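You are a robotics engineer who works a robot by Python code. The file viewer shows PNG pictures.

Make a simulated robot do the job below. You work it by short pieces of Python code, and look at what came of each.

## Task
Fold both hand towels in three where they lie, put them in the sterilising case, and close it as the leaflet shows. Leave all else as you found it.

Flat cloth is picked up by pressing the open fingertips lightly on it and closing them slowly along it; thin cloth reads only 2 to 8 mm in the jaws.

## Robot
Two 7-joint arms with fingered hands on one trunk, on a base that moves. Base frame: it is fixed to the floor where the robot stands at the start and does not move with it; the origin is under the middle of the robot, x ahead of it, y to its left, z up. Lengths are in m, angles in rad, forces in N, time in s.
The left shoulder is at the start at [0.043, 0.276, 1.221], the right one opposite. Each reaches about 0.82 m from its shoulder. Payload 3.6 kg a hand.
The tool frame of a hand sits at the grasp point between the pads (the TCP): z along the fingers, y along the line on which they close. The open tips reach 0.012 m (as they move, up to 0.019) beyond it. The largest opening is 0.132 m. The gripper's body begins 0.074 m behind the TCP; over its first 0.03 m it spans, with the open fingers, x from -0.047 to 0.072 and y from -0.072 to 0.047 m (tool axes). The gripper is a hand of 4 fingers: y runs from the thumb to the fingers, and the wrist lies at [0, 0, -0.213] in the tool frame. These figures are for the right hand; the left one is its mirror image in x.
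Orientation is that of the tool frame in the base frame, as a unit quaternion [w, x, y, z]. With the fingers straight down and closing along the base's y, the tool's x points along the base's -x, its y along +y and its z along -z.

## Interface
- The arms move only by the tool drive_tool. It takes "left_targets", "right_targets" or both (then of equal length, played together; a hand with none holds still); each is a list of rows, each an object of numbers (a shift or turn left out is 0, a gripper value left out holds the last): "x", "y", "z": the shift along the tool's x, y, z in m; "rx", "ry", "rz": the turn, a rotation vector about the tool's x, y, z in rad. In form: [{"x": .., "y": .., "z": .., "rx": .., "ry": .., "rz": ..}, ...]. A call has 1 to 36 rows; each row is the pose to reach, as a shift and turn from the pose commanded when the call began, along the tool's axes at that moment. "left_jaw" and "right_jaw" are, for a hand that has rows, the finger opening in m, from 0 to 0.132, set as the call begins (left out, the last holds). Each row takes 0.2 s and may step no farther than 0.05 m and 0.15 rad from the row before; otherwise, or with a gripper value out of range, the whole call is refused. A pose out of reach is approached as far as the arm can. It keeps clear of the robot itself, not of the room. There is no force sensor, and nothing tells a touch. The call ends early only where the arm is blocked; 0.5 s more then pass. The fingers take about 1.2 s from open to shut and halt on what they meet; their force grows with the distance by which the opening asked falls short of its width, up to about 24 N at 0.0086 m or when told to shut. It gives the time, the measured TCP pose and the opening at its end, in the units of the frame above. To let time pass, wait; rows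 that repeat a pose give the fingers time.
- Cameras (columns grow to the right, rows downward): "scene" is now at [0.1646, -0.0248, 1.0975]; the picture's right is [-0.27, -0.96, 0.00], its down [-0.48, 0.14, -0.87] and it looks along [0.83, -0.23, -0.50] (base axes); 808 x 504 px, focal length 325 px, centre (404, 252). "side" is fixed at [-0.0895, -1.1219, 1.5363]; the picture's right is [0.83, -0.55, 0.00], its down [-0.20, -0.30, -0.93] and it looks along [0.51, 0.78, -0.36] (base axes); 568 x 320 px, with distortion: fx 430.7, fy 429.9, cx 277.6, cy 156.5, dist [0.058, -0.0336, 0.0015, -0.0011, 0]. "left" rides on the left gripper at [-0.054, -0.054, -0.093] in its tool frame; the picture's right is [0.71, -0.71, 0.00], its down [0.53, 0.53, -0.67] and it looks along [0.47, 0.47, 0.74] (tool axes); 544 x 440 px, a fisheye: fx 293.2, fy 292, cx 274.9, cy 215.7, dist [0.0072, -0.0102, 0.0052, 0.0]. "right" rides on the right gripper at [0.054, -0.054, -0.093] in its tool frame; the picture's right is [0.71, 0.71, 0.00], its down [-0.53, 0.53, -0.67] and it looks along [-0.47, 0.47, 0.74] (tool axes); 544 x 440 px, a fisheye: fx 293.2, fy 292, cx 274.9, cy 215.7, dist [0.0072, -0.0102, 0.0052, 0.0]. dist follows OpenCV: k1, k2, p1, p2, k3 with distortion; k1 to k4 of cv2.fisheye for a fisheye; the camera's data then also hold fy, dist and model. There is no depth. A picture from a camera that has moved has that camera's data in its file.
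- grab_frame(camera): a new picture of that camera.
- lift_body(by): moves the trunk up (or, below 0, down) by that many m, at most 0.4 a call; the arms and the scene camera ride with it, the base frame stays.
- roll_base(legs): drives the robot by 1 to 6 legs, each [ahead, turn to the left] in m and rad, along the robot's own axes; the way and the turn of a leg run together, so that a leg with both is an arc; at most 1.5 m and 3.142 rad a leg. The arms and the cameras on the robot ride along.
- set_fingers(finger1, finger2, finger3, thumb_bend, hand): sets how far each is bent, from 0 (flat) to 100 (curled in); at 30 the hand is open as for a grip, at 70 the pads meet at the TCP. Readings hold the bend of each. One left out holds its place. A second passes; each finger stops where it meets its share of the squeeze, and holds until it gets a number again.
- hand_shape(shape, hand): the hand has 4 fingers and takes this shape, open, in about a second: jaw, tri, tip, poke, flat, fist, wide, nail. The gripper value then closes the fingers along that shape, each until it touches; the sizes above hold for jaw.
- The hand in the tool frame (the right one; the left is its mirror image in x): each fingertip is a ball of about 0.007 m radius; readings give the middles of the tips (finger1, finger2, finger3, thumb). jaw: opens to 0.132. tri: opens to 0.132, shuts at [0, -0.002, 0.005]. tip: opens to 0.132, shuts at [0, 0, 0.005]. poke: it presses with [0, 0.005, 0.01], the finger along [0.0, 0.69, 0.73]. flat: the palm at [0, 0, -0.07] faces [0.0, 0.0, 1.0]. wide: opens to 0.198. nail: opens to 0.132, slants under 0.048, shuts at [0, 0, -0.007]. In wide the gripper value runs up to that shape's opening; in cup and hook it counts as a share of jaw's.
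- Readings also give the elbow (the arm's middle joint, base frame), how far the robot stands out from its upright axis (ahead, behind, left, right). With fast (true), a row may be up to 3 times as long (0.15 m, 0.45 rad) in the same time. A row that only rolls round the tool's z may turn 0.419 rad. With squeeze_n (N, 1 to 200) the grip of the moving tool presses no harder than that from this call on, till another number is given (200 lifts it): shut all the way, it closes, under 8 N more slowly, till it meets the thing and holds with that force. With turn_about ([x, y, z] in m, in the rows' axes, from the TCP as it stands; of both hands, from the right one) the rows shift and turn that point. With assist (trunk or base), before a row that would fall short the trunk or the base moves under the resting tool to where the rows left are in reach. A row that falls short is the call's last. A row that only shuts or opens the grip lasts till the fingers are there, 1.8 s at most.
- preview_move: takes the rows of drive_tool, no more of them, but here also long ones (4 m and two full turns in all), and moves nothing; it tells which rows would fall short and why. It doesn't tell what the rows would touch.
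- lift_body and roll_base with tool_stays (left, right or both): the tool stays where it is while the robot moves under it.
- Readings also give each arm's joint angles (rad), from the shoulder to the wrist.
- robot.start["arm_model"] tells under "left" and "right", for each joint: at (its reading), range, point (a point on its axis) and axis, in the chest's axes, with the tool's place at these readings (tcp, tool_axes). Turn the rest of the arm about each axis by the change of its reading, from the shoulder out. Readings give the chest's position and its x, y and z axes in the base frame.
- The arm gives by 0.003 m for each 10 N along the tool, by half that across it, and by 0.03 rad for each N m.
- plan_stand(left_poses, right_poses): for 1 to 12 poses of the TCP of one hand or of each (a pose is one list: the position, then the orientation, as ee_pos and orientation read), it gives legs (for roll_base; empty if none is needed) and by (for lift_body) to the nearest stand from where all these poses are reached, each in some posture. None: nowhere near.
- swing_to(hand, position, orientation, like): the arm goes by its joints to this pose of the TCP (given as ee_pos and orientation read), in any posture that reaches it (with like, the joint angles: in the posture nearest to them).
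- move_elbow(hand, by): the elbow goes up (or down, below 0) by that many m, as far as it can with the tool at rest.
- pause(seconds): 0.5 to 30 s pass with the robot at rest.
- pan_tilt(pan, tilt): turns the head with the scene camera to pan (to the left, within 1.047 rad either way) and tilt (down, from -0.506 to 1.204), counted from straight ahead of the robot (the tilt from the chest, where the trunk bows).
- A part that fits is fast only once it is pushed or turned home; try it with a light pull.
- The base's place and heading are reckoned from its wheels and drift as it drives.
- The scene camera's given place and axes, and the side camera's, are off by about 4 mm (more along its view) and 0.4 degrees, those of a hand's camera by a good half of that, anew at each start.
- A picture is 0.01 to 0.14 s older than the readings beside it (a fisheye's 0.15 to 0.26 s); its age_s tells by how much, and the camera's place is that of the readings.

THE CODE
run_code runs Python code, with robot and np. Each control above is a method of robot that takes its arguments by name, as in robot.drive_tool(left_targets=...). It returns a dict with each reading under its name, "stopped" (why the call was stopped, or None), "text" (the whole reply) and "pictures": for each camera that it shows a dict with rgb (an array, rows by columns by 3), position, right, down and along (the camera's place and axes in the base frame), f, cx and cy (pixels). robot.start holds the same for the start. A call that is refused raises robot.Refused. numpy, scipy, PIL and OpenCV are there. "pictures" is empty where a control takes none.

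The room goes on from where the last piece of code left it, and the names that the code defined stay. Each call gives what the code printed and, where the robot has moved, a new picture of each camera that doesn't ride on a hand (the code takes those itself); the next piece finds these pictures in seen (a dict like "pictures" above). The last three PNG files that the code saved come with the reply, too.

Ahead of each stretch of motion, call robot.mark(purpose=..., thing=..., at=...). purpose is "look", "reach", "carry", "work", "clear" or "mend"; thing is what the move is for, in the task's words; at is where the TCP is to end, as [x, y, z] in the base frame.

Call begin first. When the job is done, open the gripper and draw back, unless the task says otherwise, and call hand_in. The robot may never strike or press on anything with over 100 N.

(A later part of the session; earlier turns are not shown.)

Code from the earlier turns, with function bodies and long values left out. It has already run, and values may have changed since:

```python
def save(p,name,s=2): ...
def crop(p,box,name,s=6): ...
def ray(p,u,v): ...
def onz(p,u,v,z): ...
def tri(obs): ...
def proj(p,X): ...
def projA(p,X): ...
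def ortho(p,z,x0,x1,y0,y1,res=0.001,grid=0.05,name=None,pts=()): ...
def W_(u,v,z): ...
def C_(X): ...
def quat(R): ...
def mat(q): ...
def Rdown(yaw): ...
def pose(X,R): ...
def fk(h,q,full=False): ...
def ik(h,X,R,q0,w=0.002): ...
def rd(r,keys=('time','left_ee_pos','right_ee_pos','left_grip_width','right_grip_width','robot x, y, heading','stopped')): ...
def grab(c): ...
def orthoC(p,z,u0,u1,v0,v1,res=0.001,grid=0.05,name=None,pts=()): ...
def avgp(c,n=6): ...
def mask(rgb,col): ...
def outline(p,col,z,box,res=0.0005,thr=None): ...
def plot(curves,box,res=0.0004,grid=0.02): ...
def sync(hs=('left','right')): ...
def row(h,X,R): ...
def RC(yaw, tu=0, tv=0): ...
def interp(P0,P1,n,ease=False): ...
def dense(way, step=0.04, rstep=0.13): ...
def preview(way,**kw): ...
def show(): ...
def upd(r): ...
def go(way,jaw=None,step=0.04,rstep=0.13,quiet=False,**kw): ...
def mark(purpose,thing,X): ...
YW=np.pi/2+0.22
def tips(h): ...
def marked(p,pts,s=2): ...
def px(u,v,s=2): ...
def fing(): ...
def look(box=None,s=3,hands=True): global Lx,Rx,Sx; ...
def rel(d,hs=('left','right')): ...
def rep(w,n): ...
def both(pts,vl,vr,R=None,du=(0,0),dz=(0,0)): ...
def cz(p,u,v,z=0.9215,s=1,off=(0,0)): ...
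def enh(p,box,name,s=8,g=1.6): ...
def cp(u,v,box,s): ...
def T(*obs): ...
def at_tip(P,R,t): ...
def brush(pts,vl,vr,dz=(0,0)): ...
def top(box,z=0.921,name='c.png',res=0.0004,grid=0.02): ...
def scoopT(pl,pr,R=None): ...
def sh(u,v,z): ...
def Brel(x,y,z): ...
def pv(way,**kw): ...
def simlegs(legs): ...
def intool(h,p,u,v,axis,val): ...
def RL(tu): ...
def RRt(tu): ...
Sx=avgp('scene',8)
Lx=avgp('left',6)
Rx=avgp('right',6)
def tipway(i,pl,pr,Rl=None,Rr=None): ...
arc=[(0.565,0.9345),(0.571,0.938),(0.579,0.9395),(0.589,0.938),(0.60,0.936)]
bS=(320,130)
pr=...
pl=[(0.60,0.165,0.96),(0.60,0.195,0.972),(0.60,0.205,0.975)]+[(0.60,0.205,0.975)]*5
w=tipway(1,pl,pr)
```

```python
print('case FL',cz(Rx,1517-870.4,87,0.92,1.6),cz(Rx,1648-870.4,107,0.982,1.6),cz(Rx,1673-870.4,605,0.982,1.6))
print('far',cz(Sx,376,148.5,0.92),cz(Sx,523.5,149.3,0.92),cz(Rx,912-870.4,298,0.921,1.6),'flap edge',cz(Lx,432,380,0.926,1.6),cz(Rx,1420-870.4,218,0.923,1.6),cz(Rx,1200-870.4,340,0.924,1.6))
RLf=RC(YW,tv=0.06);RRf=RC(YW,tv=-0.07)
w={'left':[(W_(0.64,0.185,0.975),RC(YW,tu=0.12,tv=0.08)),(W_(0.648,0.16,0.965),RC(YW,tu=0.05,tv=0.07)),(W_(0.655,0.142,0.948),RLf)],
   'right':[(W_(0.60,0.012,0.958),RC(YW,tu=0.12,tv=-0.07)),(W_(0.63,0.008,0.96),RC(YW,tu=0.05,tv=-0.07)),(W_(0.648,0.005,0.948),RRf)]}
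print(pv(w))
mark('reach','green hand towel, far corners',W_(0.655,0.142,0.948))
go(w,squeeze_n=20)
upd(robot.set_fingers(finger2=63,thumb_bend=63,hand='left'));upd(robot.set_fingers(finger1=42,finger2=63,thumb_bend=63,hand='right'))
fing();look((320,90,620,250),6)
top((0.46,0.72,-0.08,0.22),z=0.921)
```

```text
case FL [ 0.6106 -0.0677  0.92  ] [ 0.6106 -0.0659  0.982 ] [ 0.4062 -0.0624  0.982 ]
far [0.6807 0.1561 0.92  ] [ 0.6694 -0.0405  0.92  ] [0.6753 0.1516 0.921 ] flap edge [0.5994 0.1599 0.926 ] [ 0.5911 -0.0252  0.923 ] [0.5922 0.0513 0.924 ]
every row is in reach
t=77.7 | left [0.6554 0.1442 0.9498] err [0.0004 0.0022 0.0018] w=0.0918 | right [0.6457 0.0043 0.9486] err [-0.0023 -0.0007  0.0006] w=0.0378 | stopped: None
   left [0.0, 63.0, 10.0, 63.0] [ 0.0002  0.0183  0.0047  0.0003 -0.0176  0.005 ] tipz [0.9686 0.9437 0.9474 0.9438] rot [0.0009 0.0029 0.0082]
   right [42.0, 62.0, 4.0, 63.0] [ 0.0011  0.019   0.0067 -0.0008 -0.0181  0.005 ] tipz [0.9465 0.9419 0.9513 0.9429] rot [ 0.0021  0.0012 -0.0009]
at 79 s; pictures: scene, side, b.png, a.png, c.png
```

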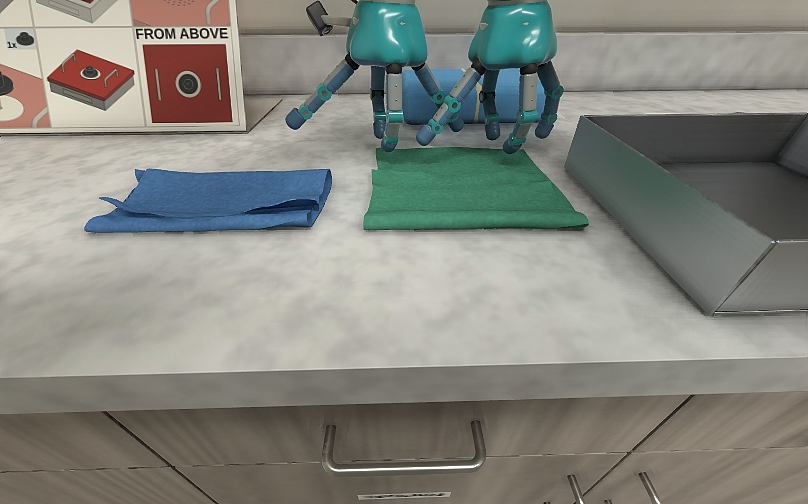

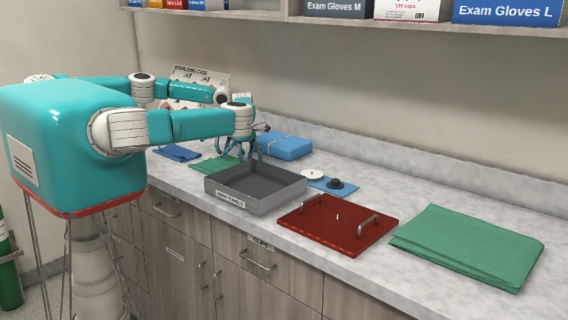

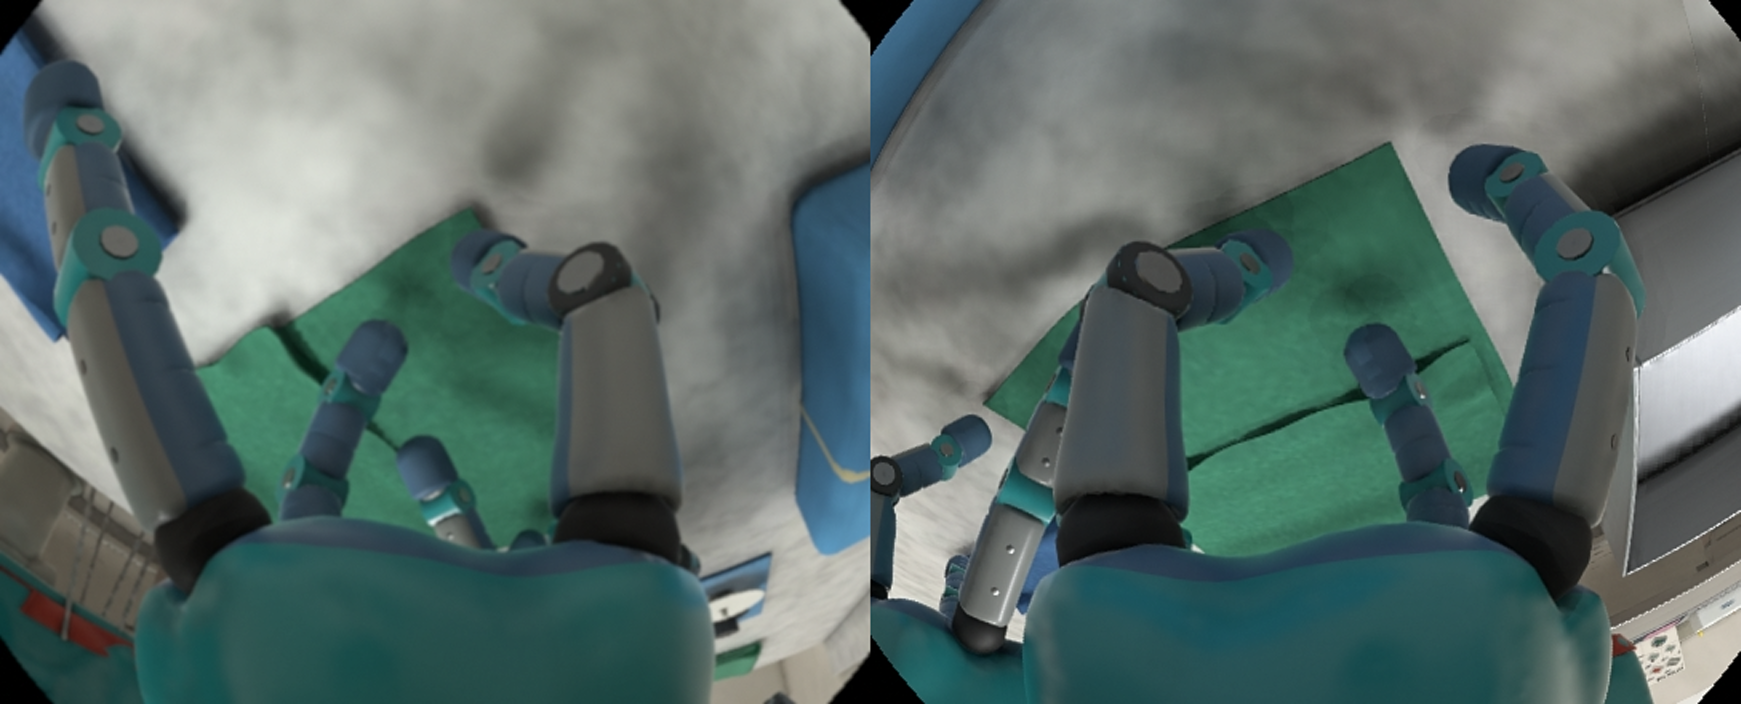

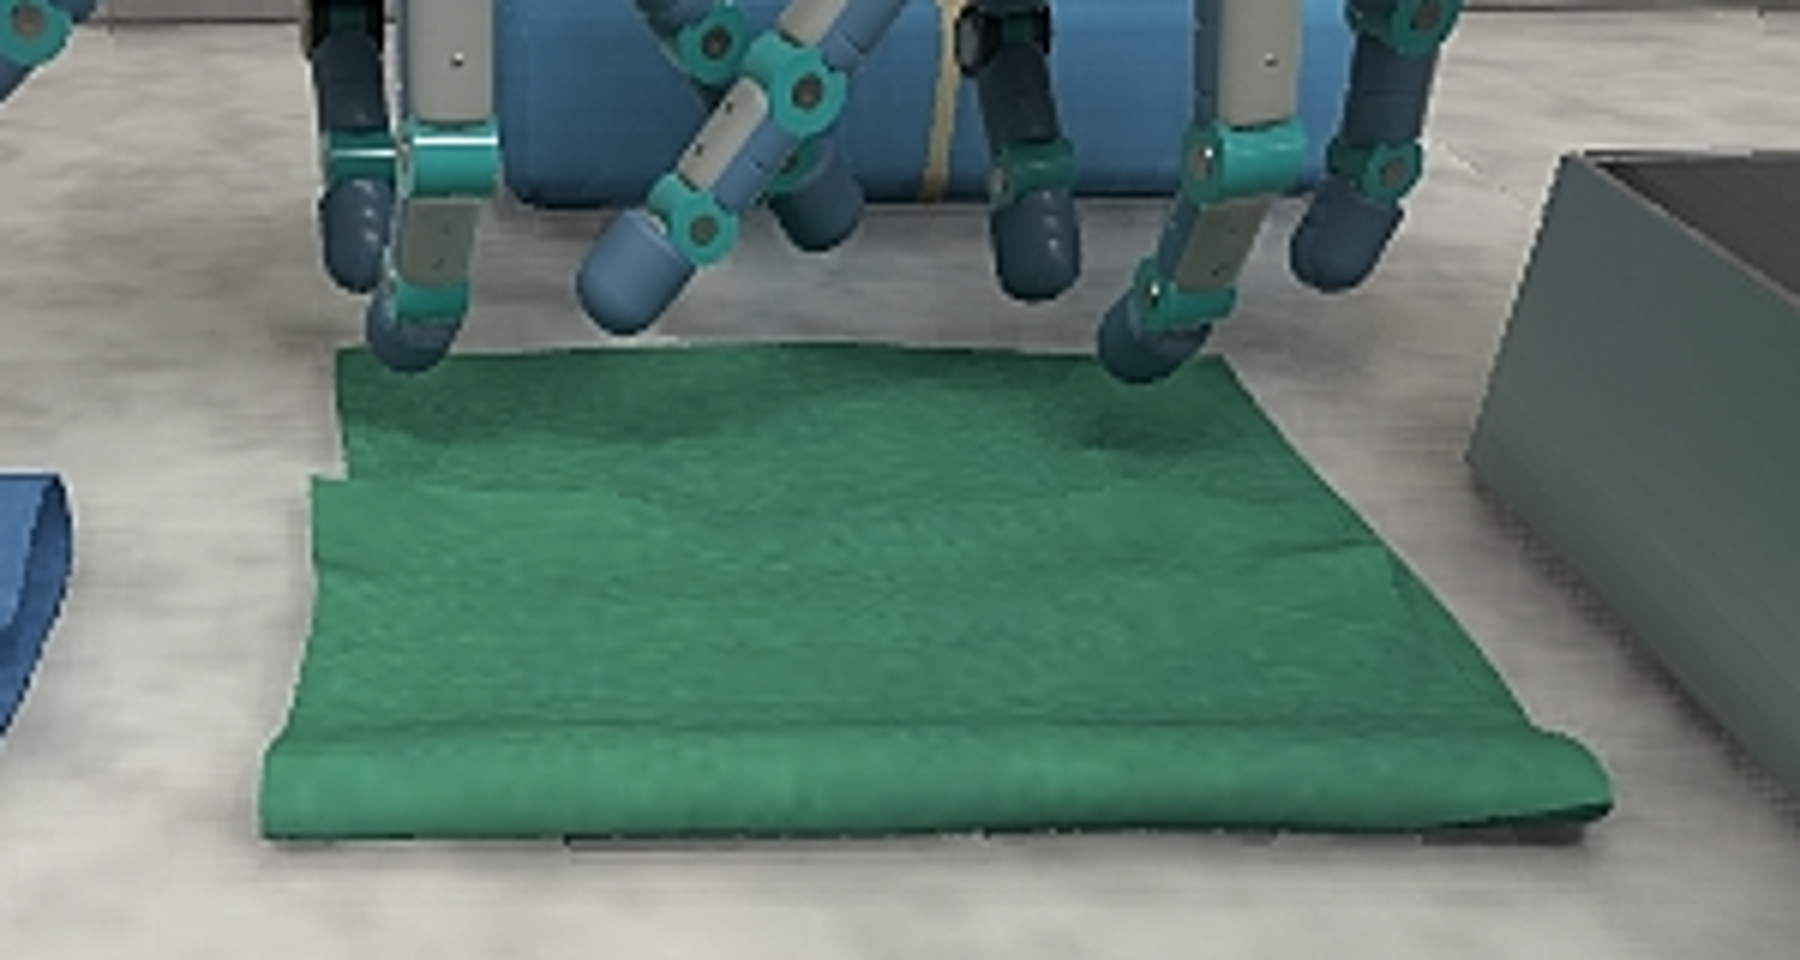

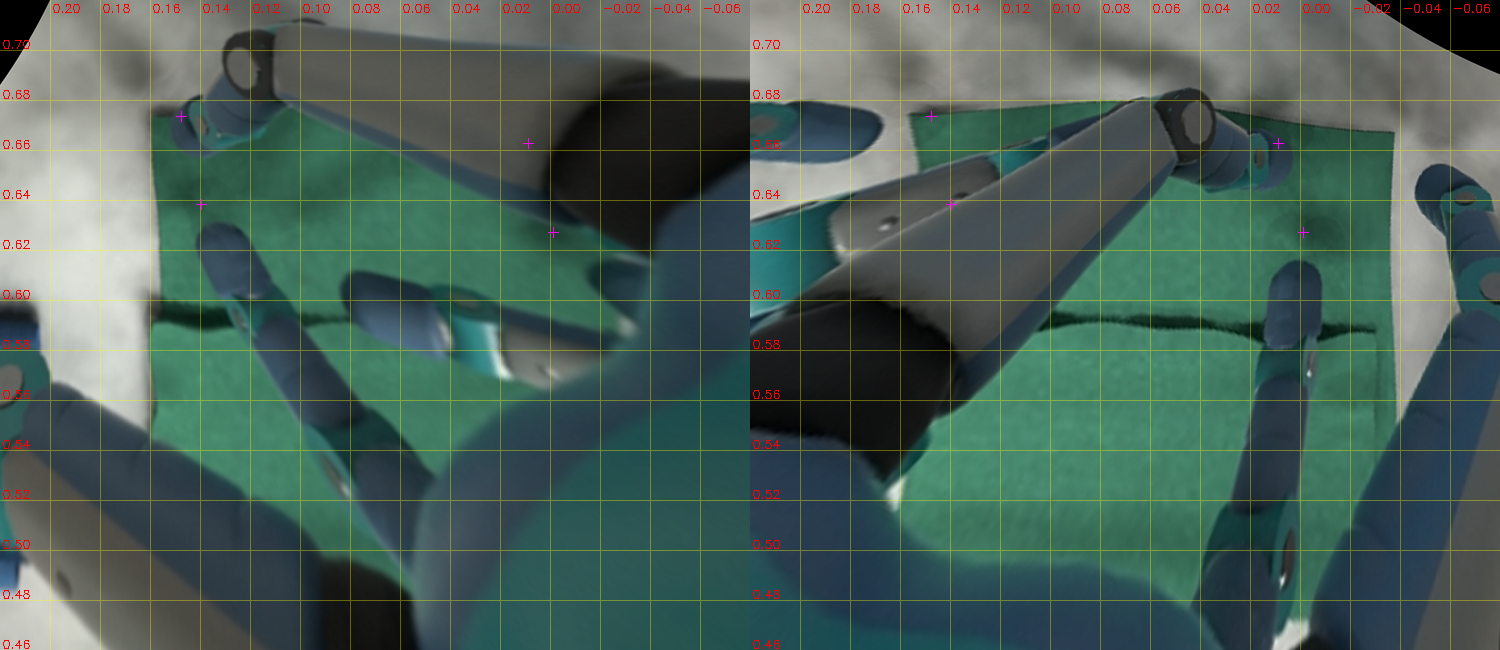

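```python
RLf=RC(YW,tv=0.0)
go({'left':[(W_(0.653,0.14,0.937),RLf),(W_(0.653,0.14,0.9285),RLf)],'right':[(W_(0.653,0.004,0.938),RRf),(W_(0.653,0.004,0.9302),RRf)]})
fing();print([C_(tips(h)[3]) for h in ('left','right')])
mark('work','green hand towel: pinch the far corners',W_(0.653,0.14,0.933))
upd(robot.set_fingers(finger2=73,thumb_bend=73,finger3=0,hand='left'));upd(robot.set_fingers(finger2=73,thumb_bend=73,hand='right'))
fing();look((320,90,620,250),6)
```

```text
t=80.3 | left [0.6527 0.1408 0.9345] err [-0.0003  0.0008  0.006 ] w=0.0893 | right [0.6513 0.0031 0.9329] err [-0.0017 -0.0009  0.0027] w=0.0405 | stopped: None
   left [0.0, 64.0, 10.0, 63.0] [ 0.0002  0.0167  0.0049  0.0001 -0.0164  0.0046] tipz [0.9484 0.9295 0.9389 0.93  ] rot [-0.0001 -0.0057  0.0047]
   right [42.0, 63.0, 4.0, 63.0] [-0.0003  0.0189  0.0053 -0.0008 -0.0181  0.005 ] tipz [0.9313 0.9278 0.9359 0.9277] rot [ 0.002  -0.0045 -0.0007]
[array([0.6688, 0.1444, 0.93  ]), array([0.6689, 0.0075, 0.9277])]
   left [0.0, 69.0, 8.0, 71.0] [-0.0003  0.009   0.0051  0.0002 -0.0043  0.0049] tipz [0.9466 0.9277 0.939  0.9279] rot [-0.0015 -0.0042  0.0064]
   right [42.0, 70.0, 4.0, 72.0] [ 0.0001  0.0074  0.0039  0.0006 -0.0047  0.004 ] tipz [0.9315 0.9293 0.936  0.9291] rot [ 0.0007 -0.0002 -0.0008]
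at 82 s; pictures: scene, side, b.png, a.png
```

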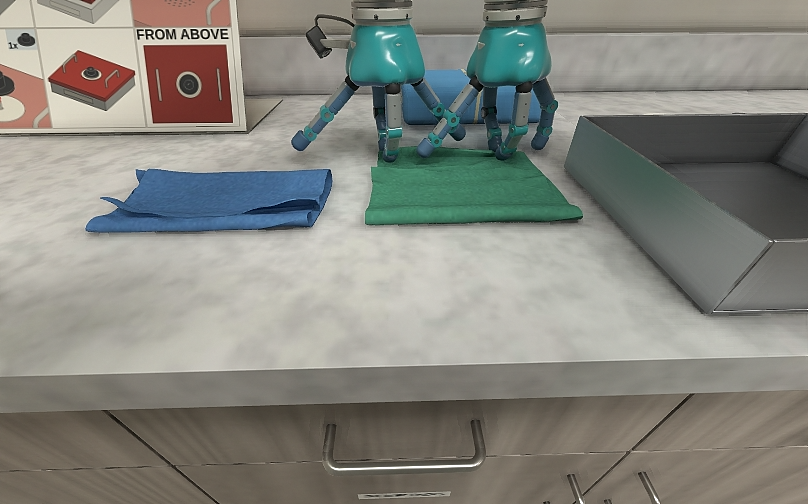

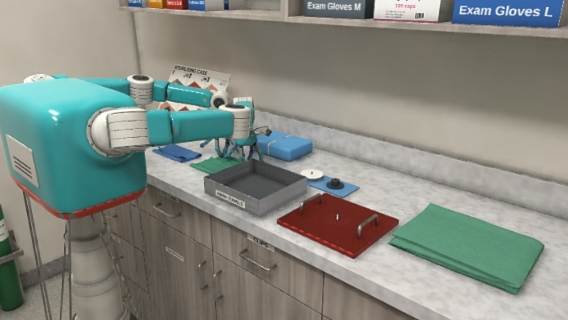

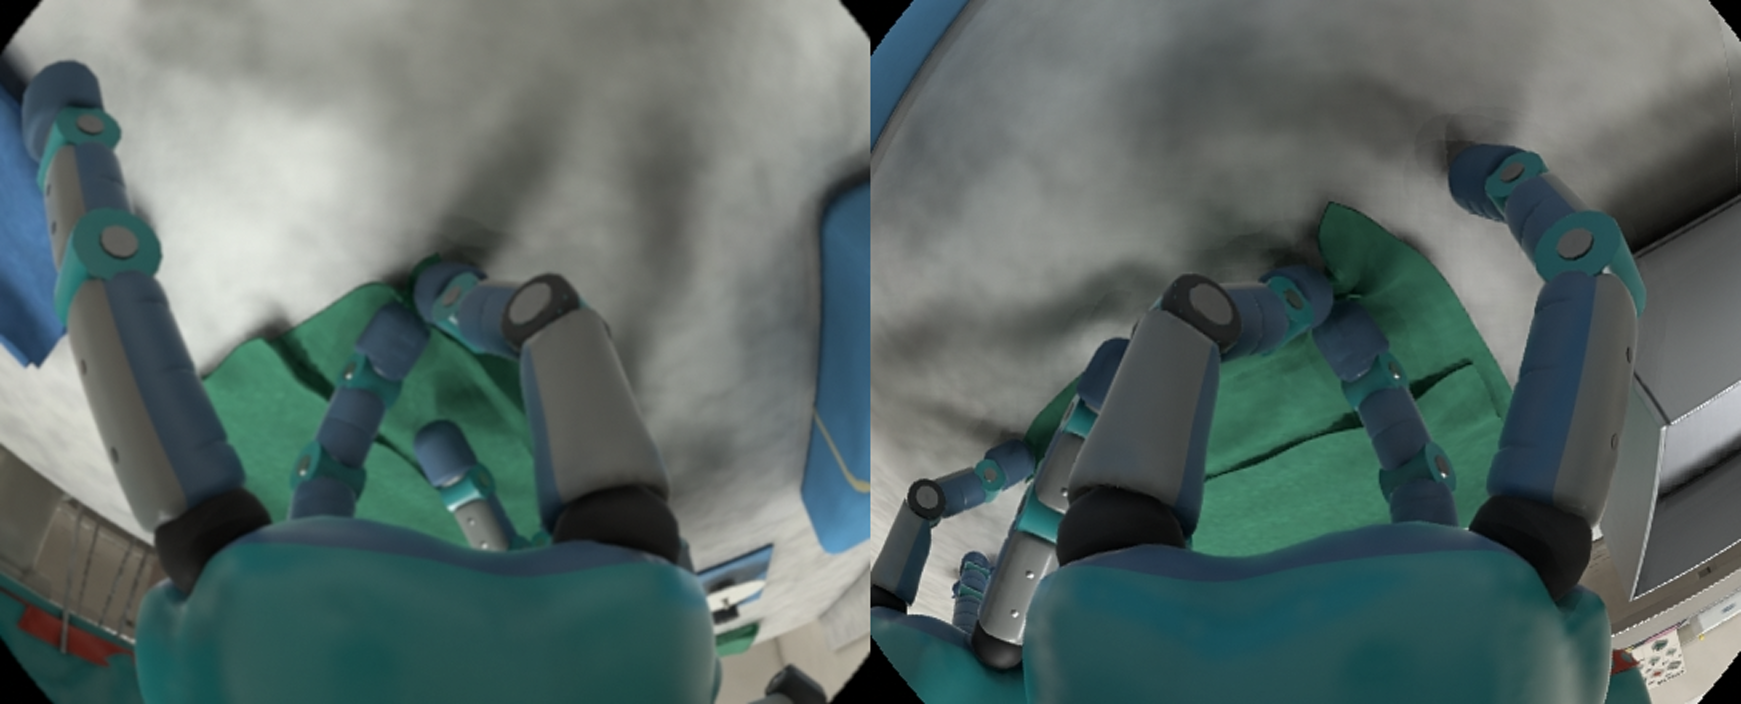

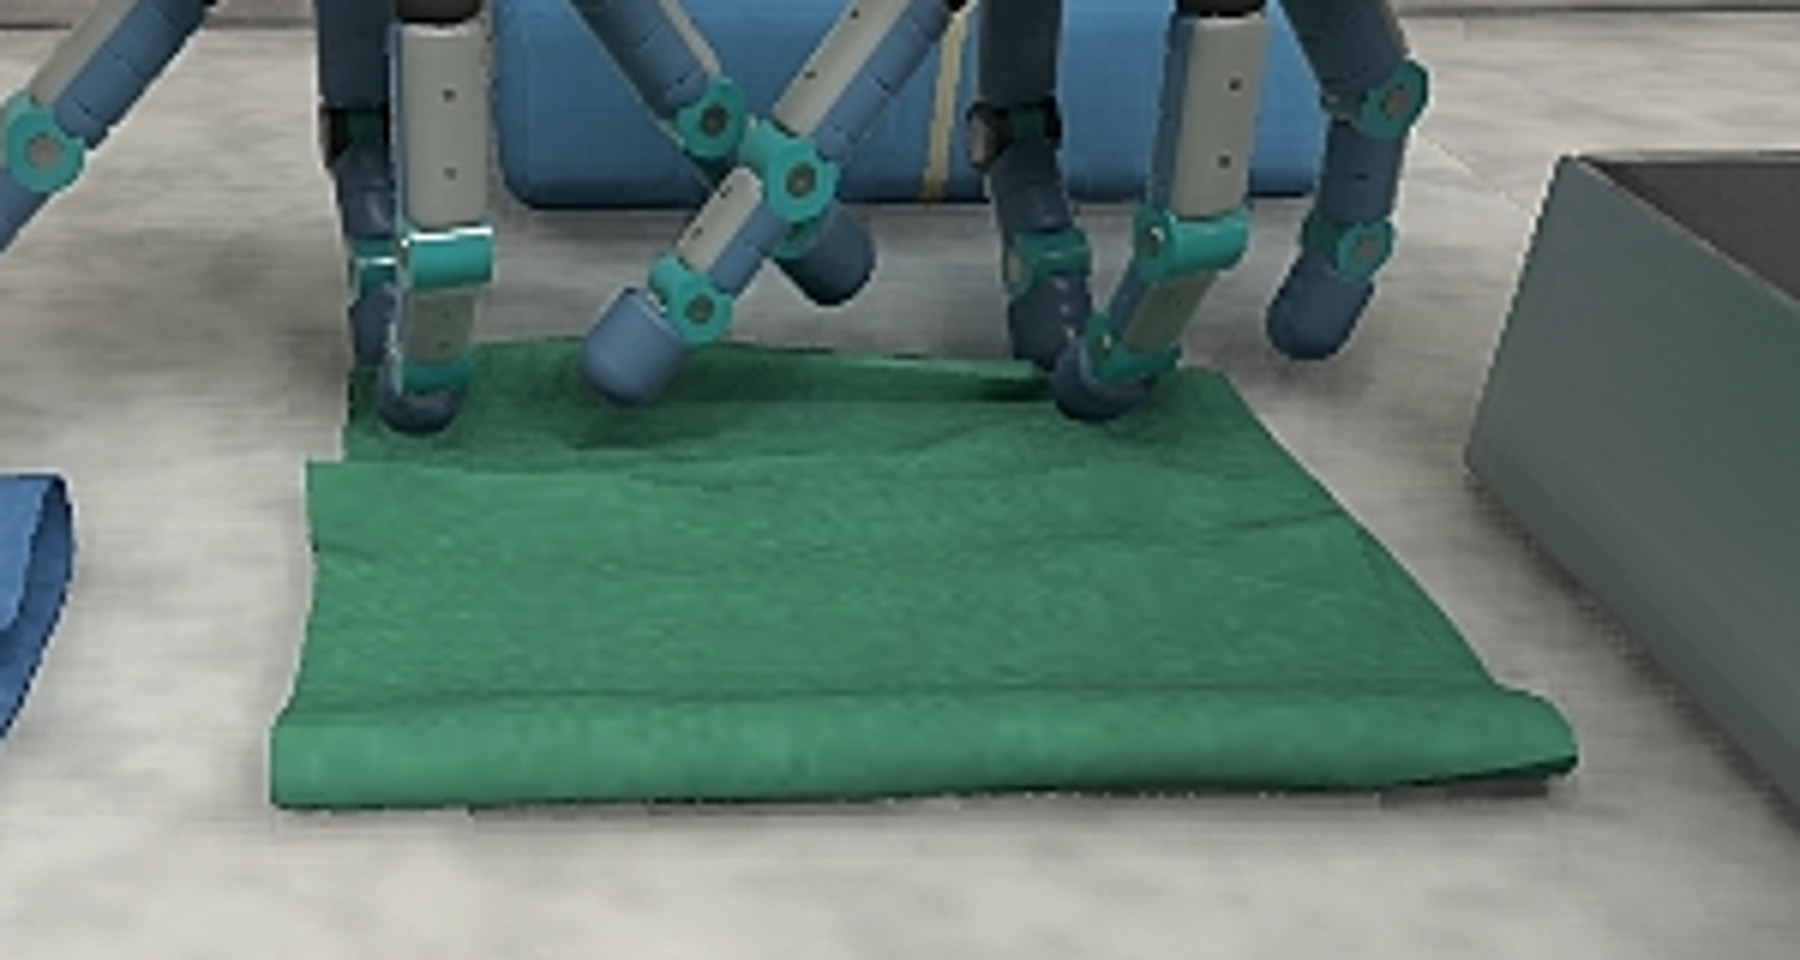

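```python
mark('work','green hand towel: fold the far third over',W_(0.542,0.144,0.946))
pts=[(0.651,0.942),(0.644,0.956),(0.631,0.967),(0.614,0.973),(0.596,0.974),(0.58,0.971),(0.565,0.965),(0.553,0.957),(0.542,0.946)]
go({'left':[(W_(u,0.14+0.004*i/8,z-0.001),RC(YW,tv=0.03*i/8)) for i,(u,z) in enumerate(pts)],'right':[(W_(u+0.001,0.004+0.005*min(i/5,1),z),RRf) for i,(u,z) in enumerate(pts)]})
fing();look((320,120,620,250),6)
top((0.46,0.68,-0.08,0.22),z=0.928)
```

```text
t=84.4 | left [0.5442 0.1448 0.946 ] err [0.0022 0.0008 0.001 ] w=0.0878 | right [0.5421 0.0073 0.9457] err [-0.0009 -0.0017 -0.0003] w=0.0377 | stopped: None
   left [0.0, 69.0, 8.0, 70.0] [-0.0004  0.0084  0.0054  0.0009 -0.0056  0.0053] tipz [0.9628 0.9406 0.9494 0.9407] rot [-0.0017  0.0022  0.0092]
   right [42.0, 70.0, 4.0, 71.0] [-0.0002  0.0063  0.0051 -0.0005 -0.004   0.0034] tipz [0.9442 0.9407 0.9485 0.9422] rot [-0.0007  0.0011 -0.0026]
at 84 s; pictures: scene, side, b.png, a.png, c.png
```

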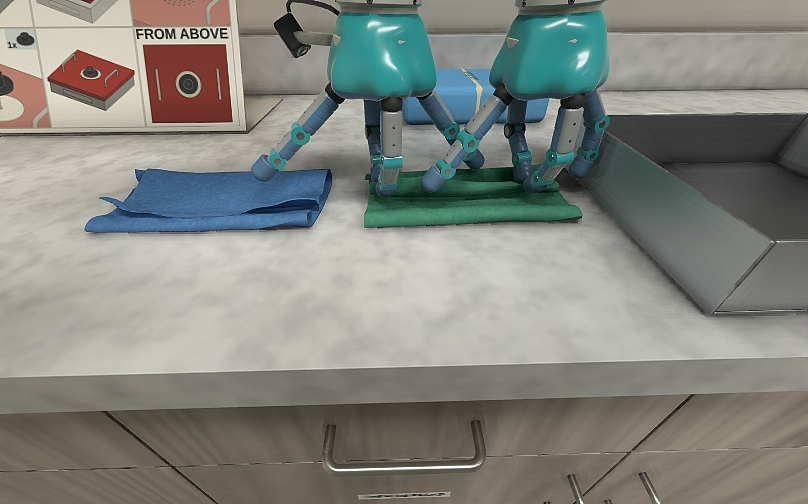

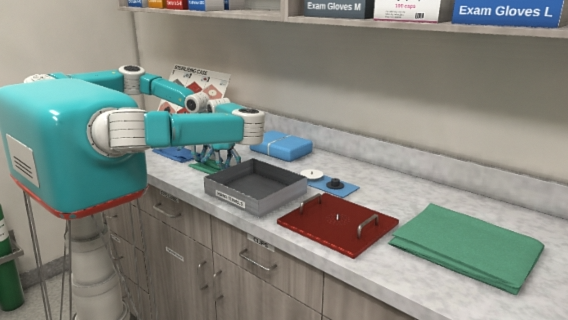

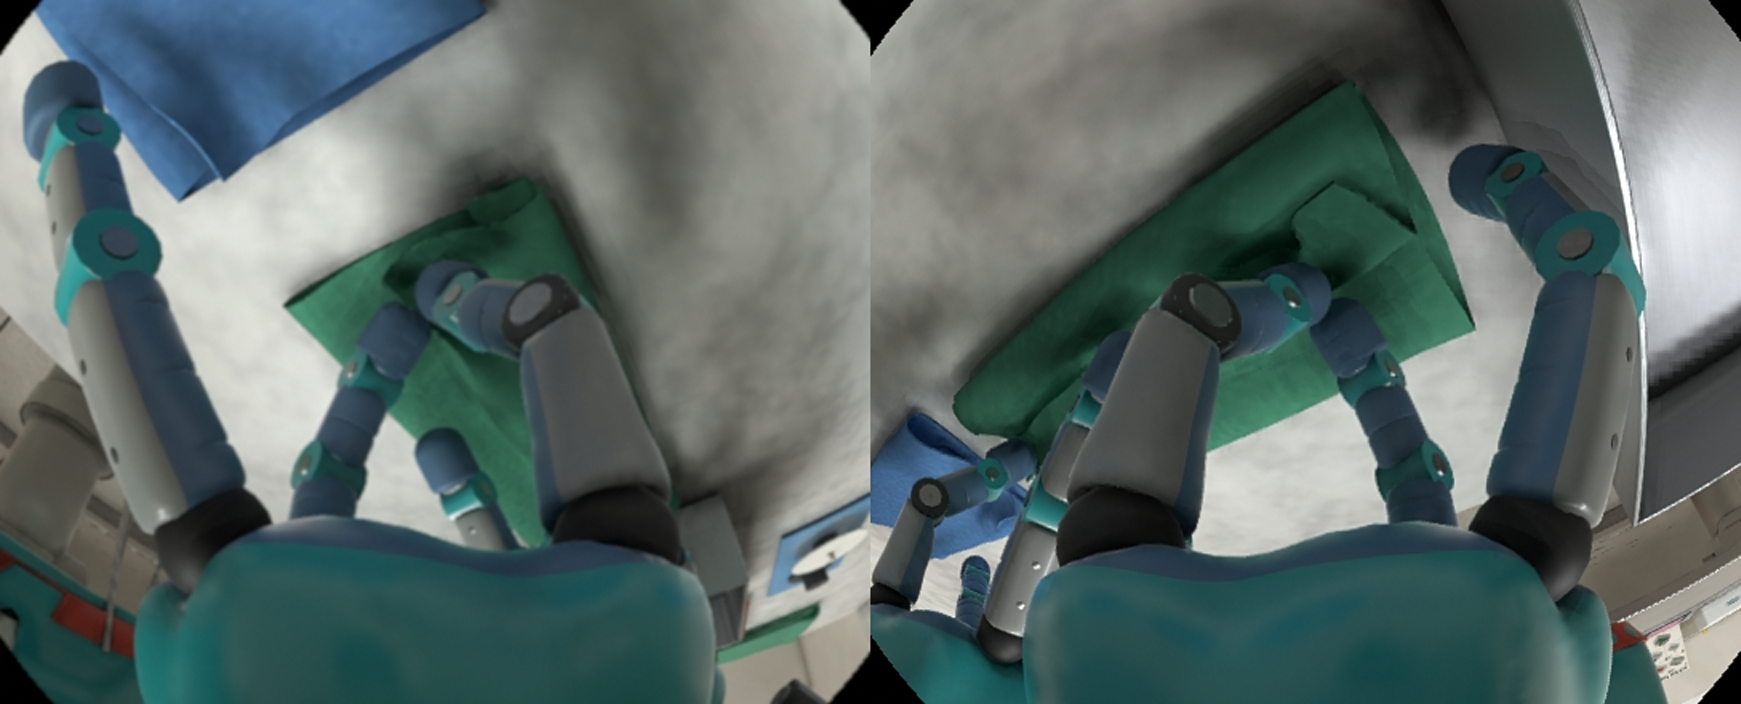

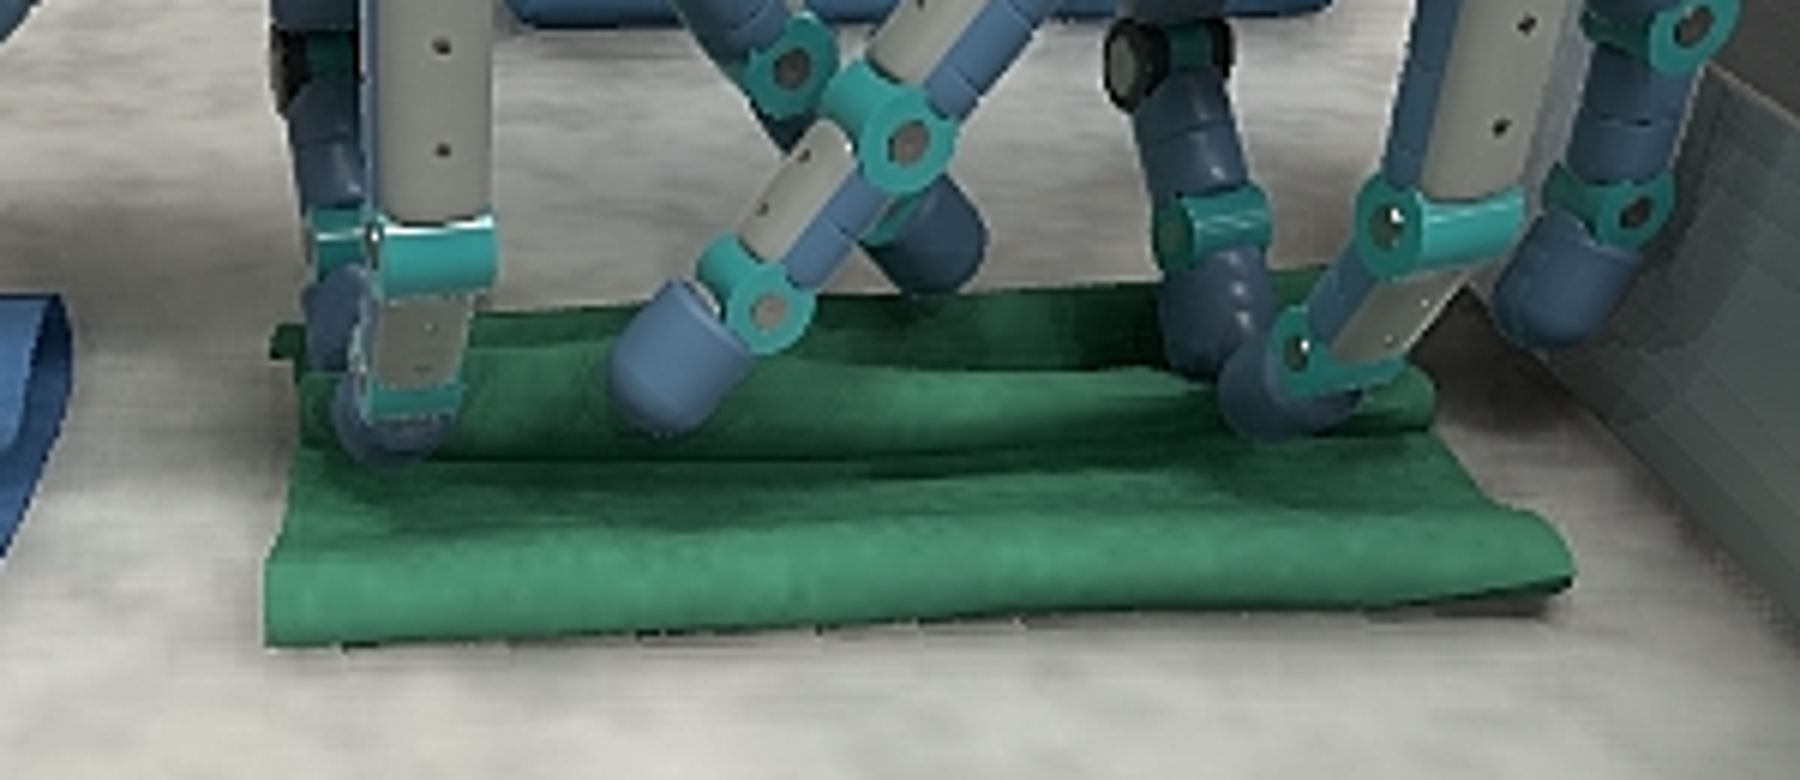

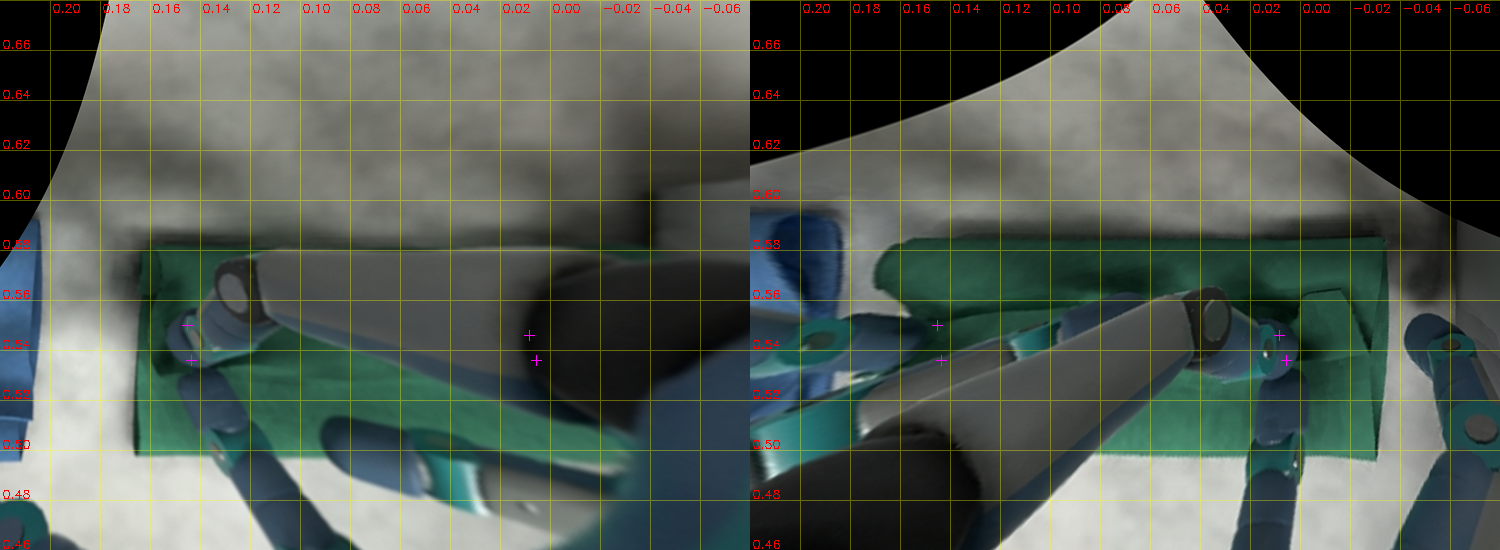

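```python
Sx=avgp('scene',6);Lx=avgp('left',6);Rx=avgp('right',6)
bL=(230,90);enh(Lx,(230,90,390,230),'b.png',7,2.2)
bR=(230,30);enh(Rx,(230,30,400,230),'c.png',6,2.2)
print(cz(Lx,528,178,0.928,1.6),cz(Lx,468,207,0.935,1.6),cz(Lx,284,305,0.925,1.6),cz(Rx,1353-870.4,83,0.928,1.6),cz(Rx,1474-870.4,329,0.925,1.6))
```

```text
[0.5802 0.1627 0.928 ] [0.5641 0.1661 0.935 ] [0.4961 0.1648 0.925 ] [ 0.5842 -0.0335  0.928 ] [ 0.4933 -0.0301  0.925 ]
at 84 s; pictures: b.png, c.png
```

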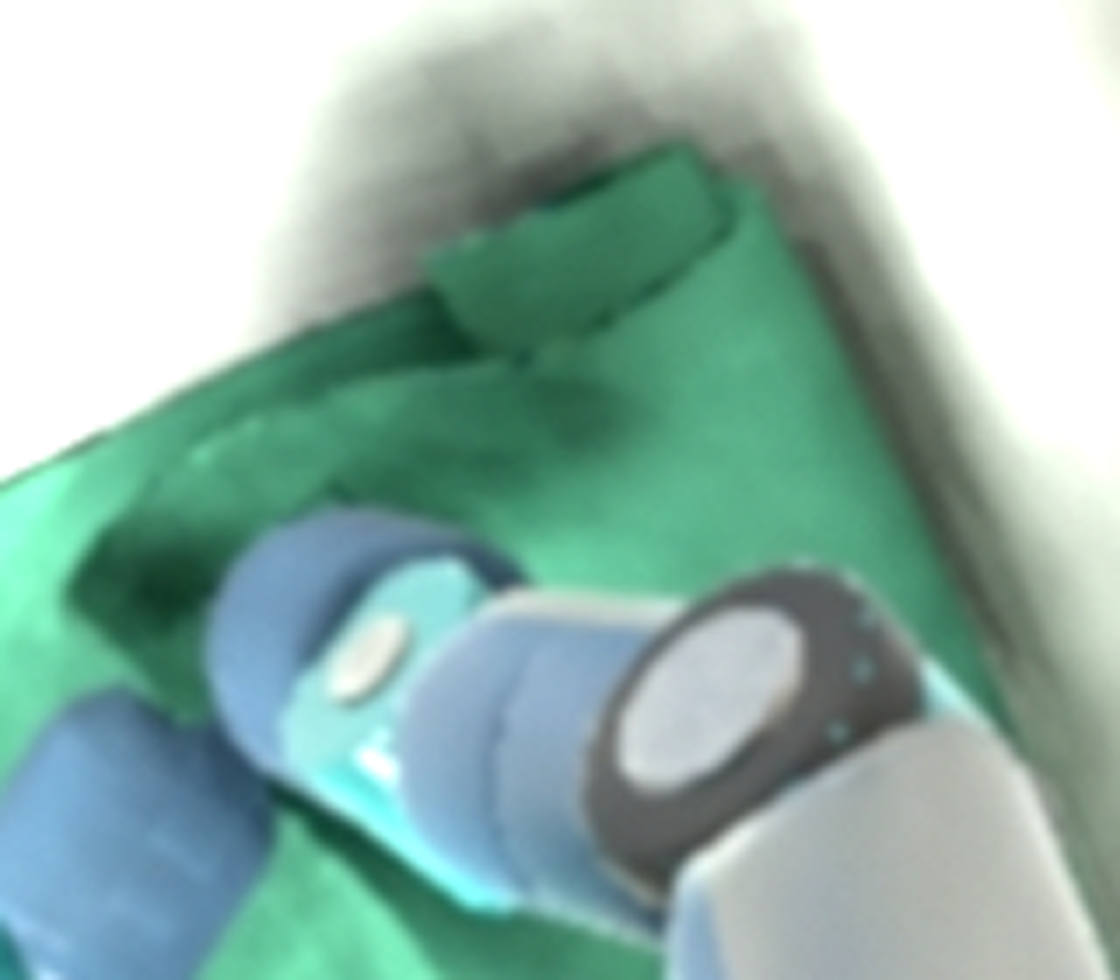

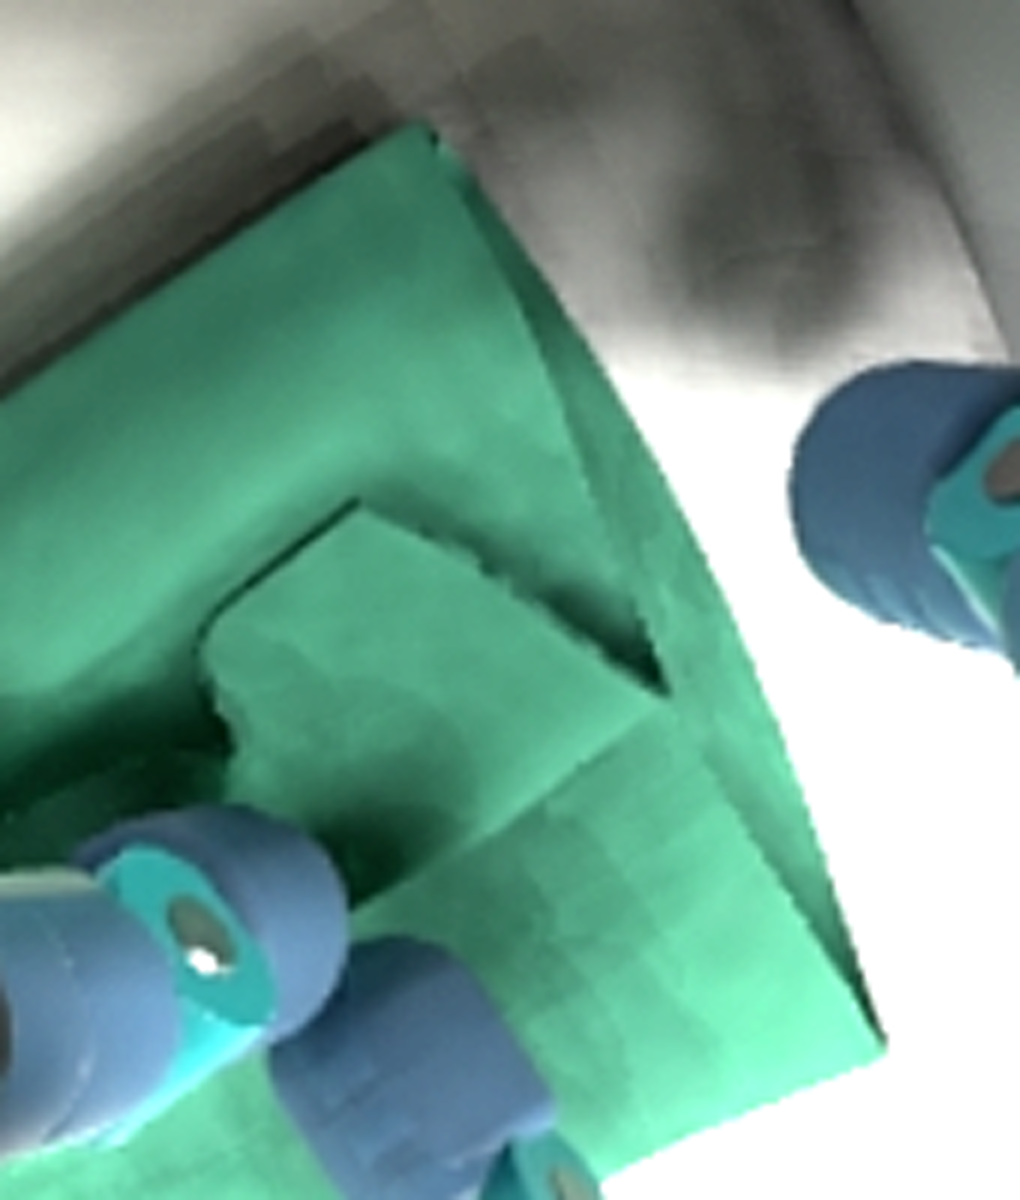

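```python
mark('clear','green hand towel',W_(0.542,0.144,0.946))
upd(robot.set_fingers(finger2=59,thumb_bend=57,hand='left'));upd(robot.set_fingers(finger2=59,thumb_bend=57,hand='right'))
fing();print([C_(tips(h)[3]) for h in ('left','right')])
Sx=avgp('scene',6);Lx=avgp('left',6);Rx=avgp('right',6)
bS=(355,155);enh(Sx,(355,155,595,235),'a.png',8,2.0)
bL=(170,90);enh(Lx,(170,90,440,340),'b.png',5,2.2)
bR=(40,30);enh(Rx,(40,30,400,300),'c.png',5,2.2)
```

```text
left [0.0, 59.0, 8.0, 55.0] [-0.0002  0.0247  0.0043  0.0006 -0.0302  0.0043] tipz [0.9625 0.9413 0.9497 0.9413] rot [-0.0016  0.0051  0.0065]
   right [42.0, 59.0, 4.0, 56.0] [ 0.0005  0.0238  0.0043  0.     -0.03    0.0053] tipz [0.9443 0.9421 0.9489 0.9401] rot [ 0.0007  0.0026 -0.0009]
[array([0.5736, 0.1513, 0.9413]), array([0.5713, 0.0132, 0.9401])]
at 87 s; pictures: scene, side, a.png, b.png, c.png
```

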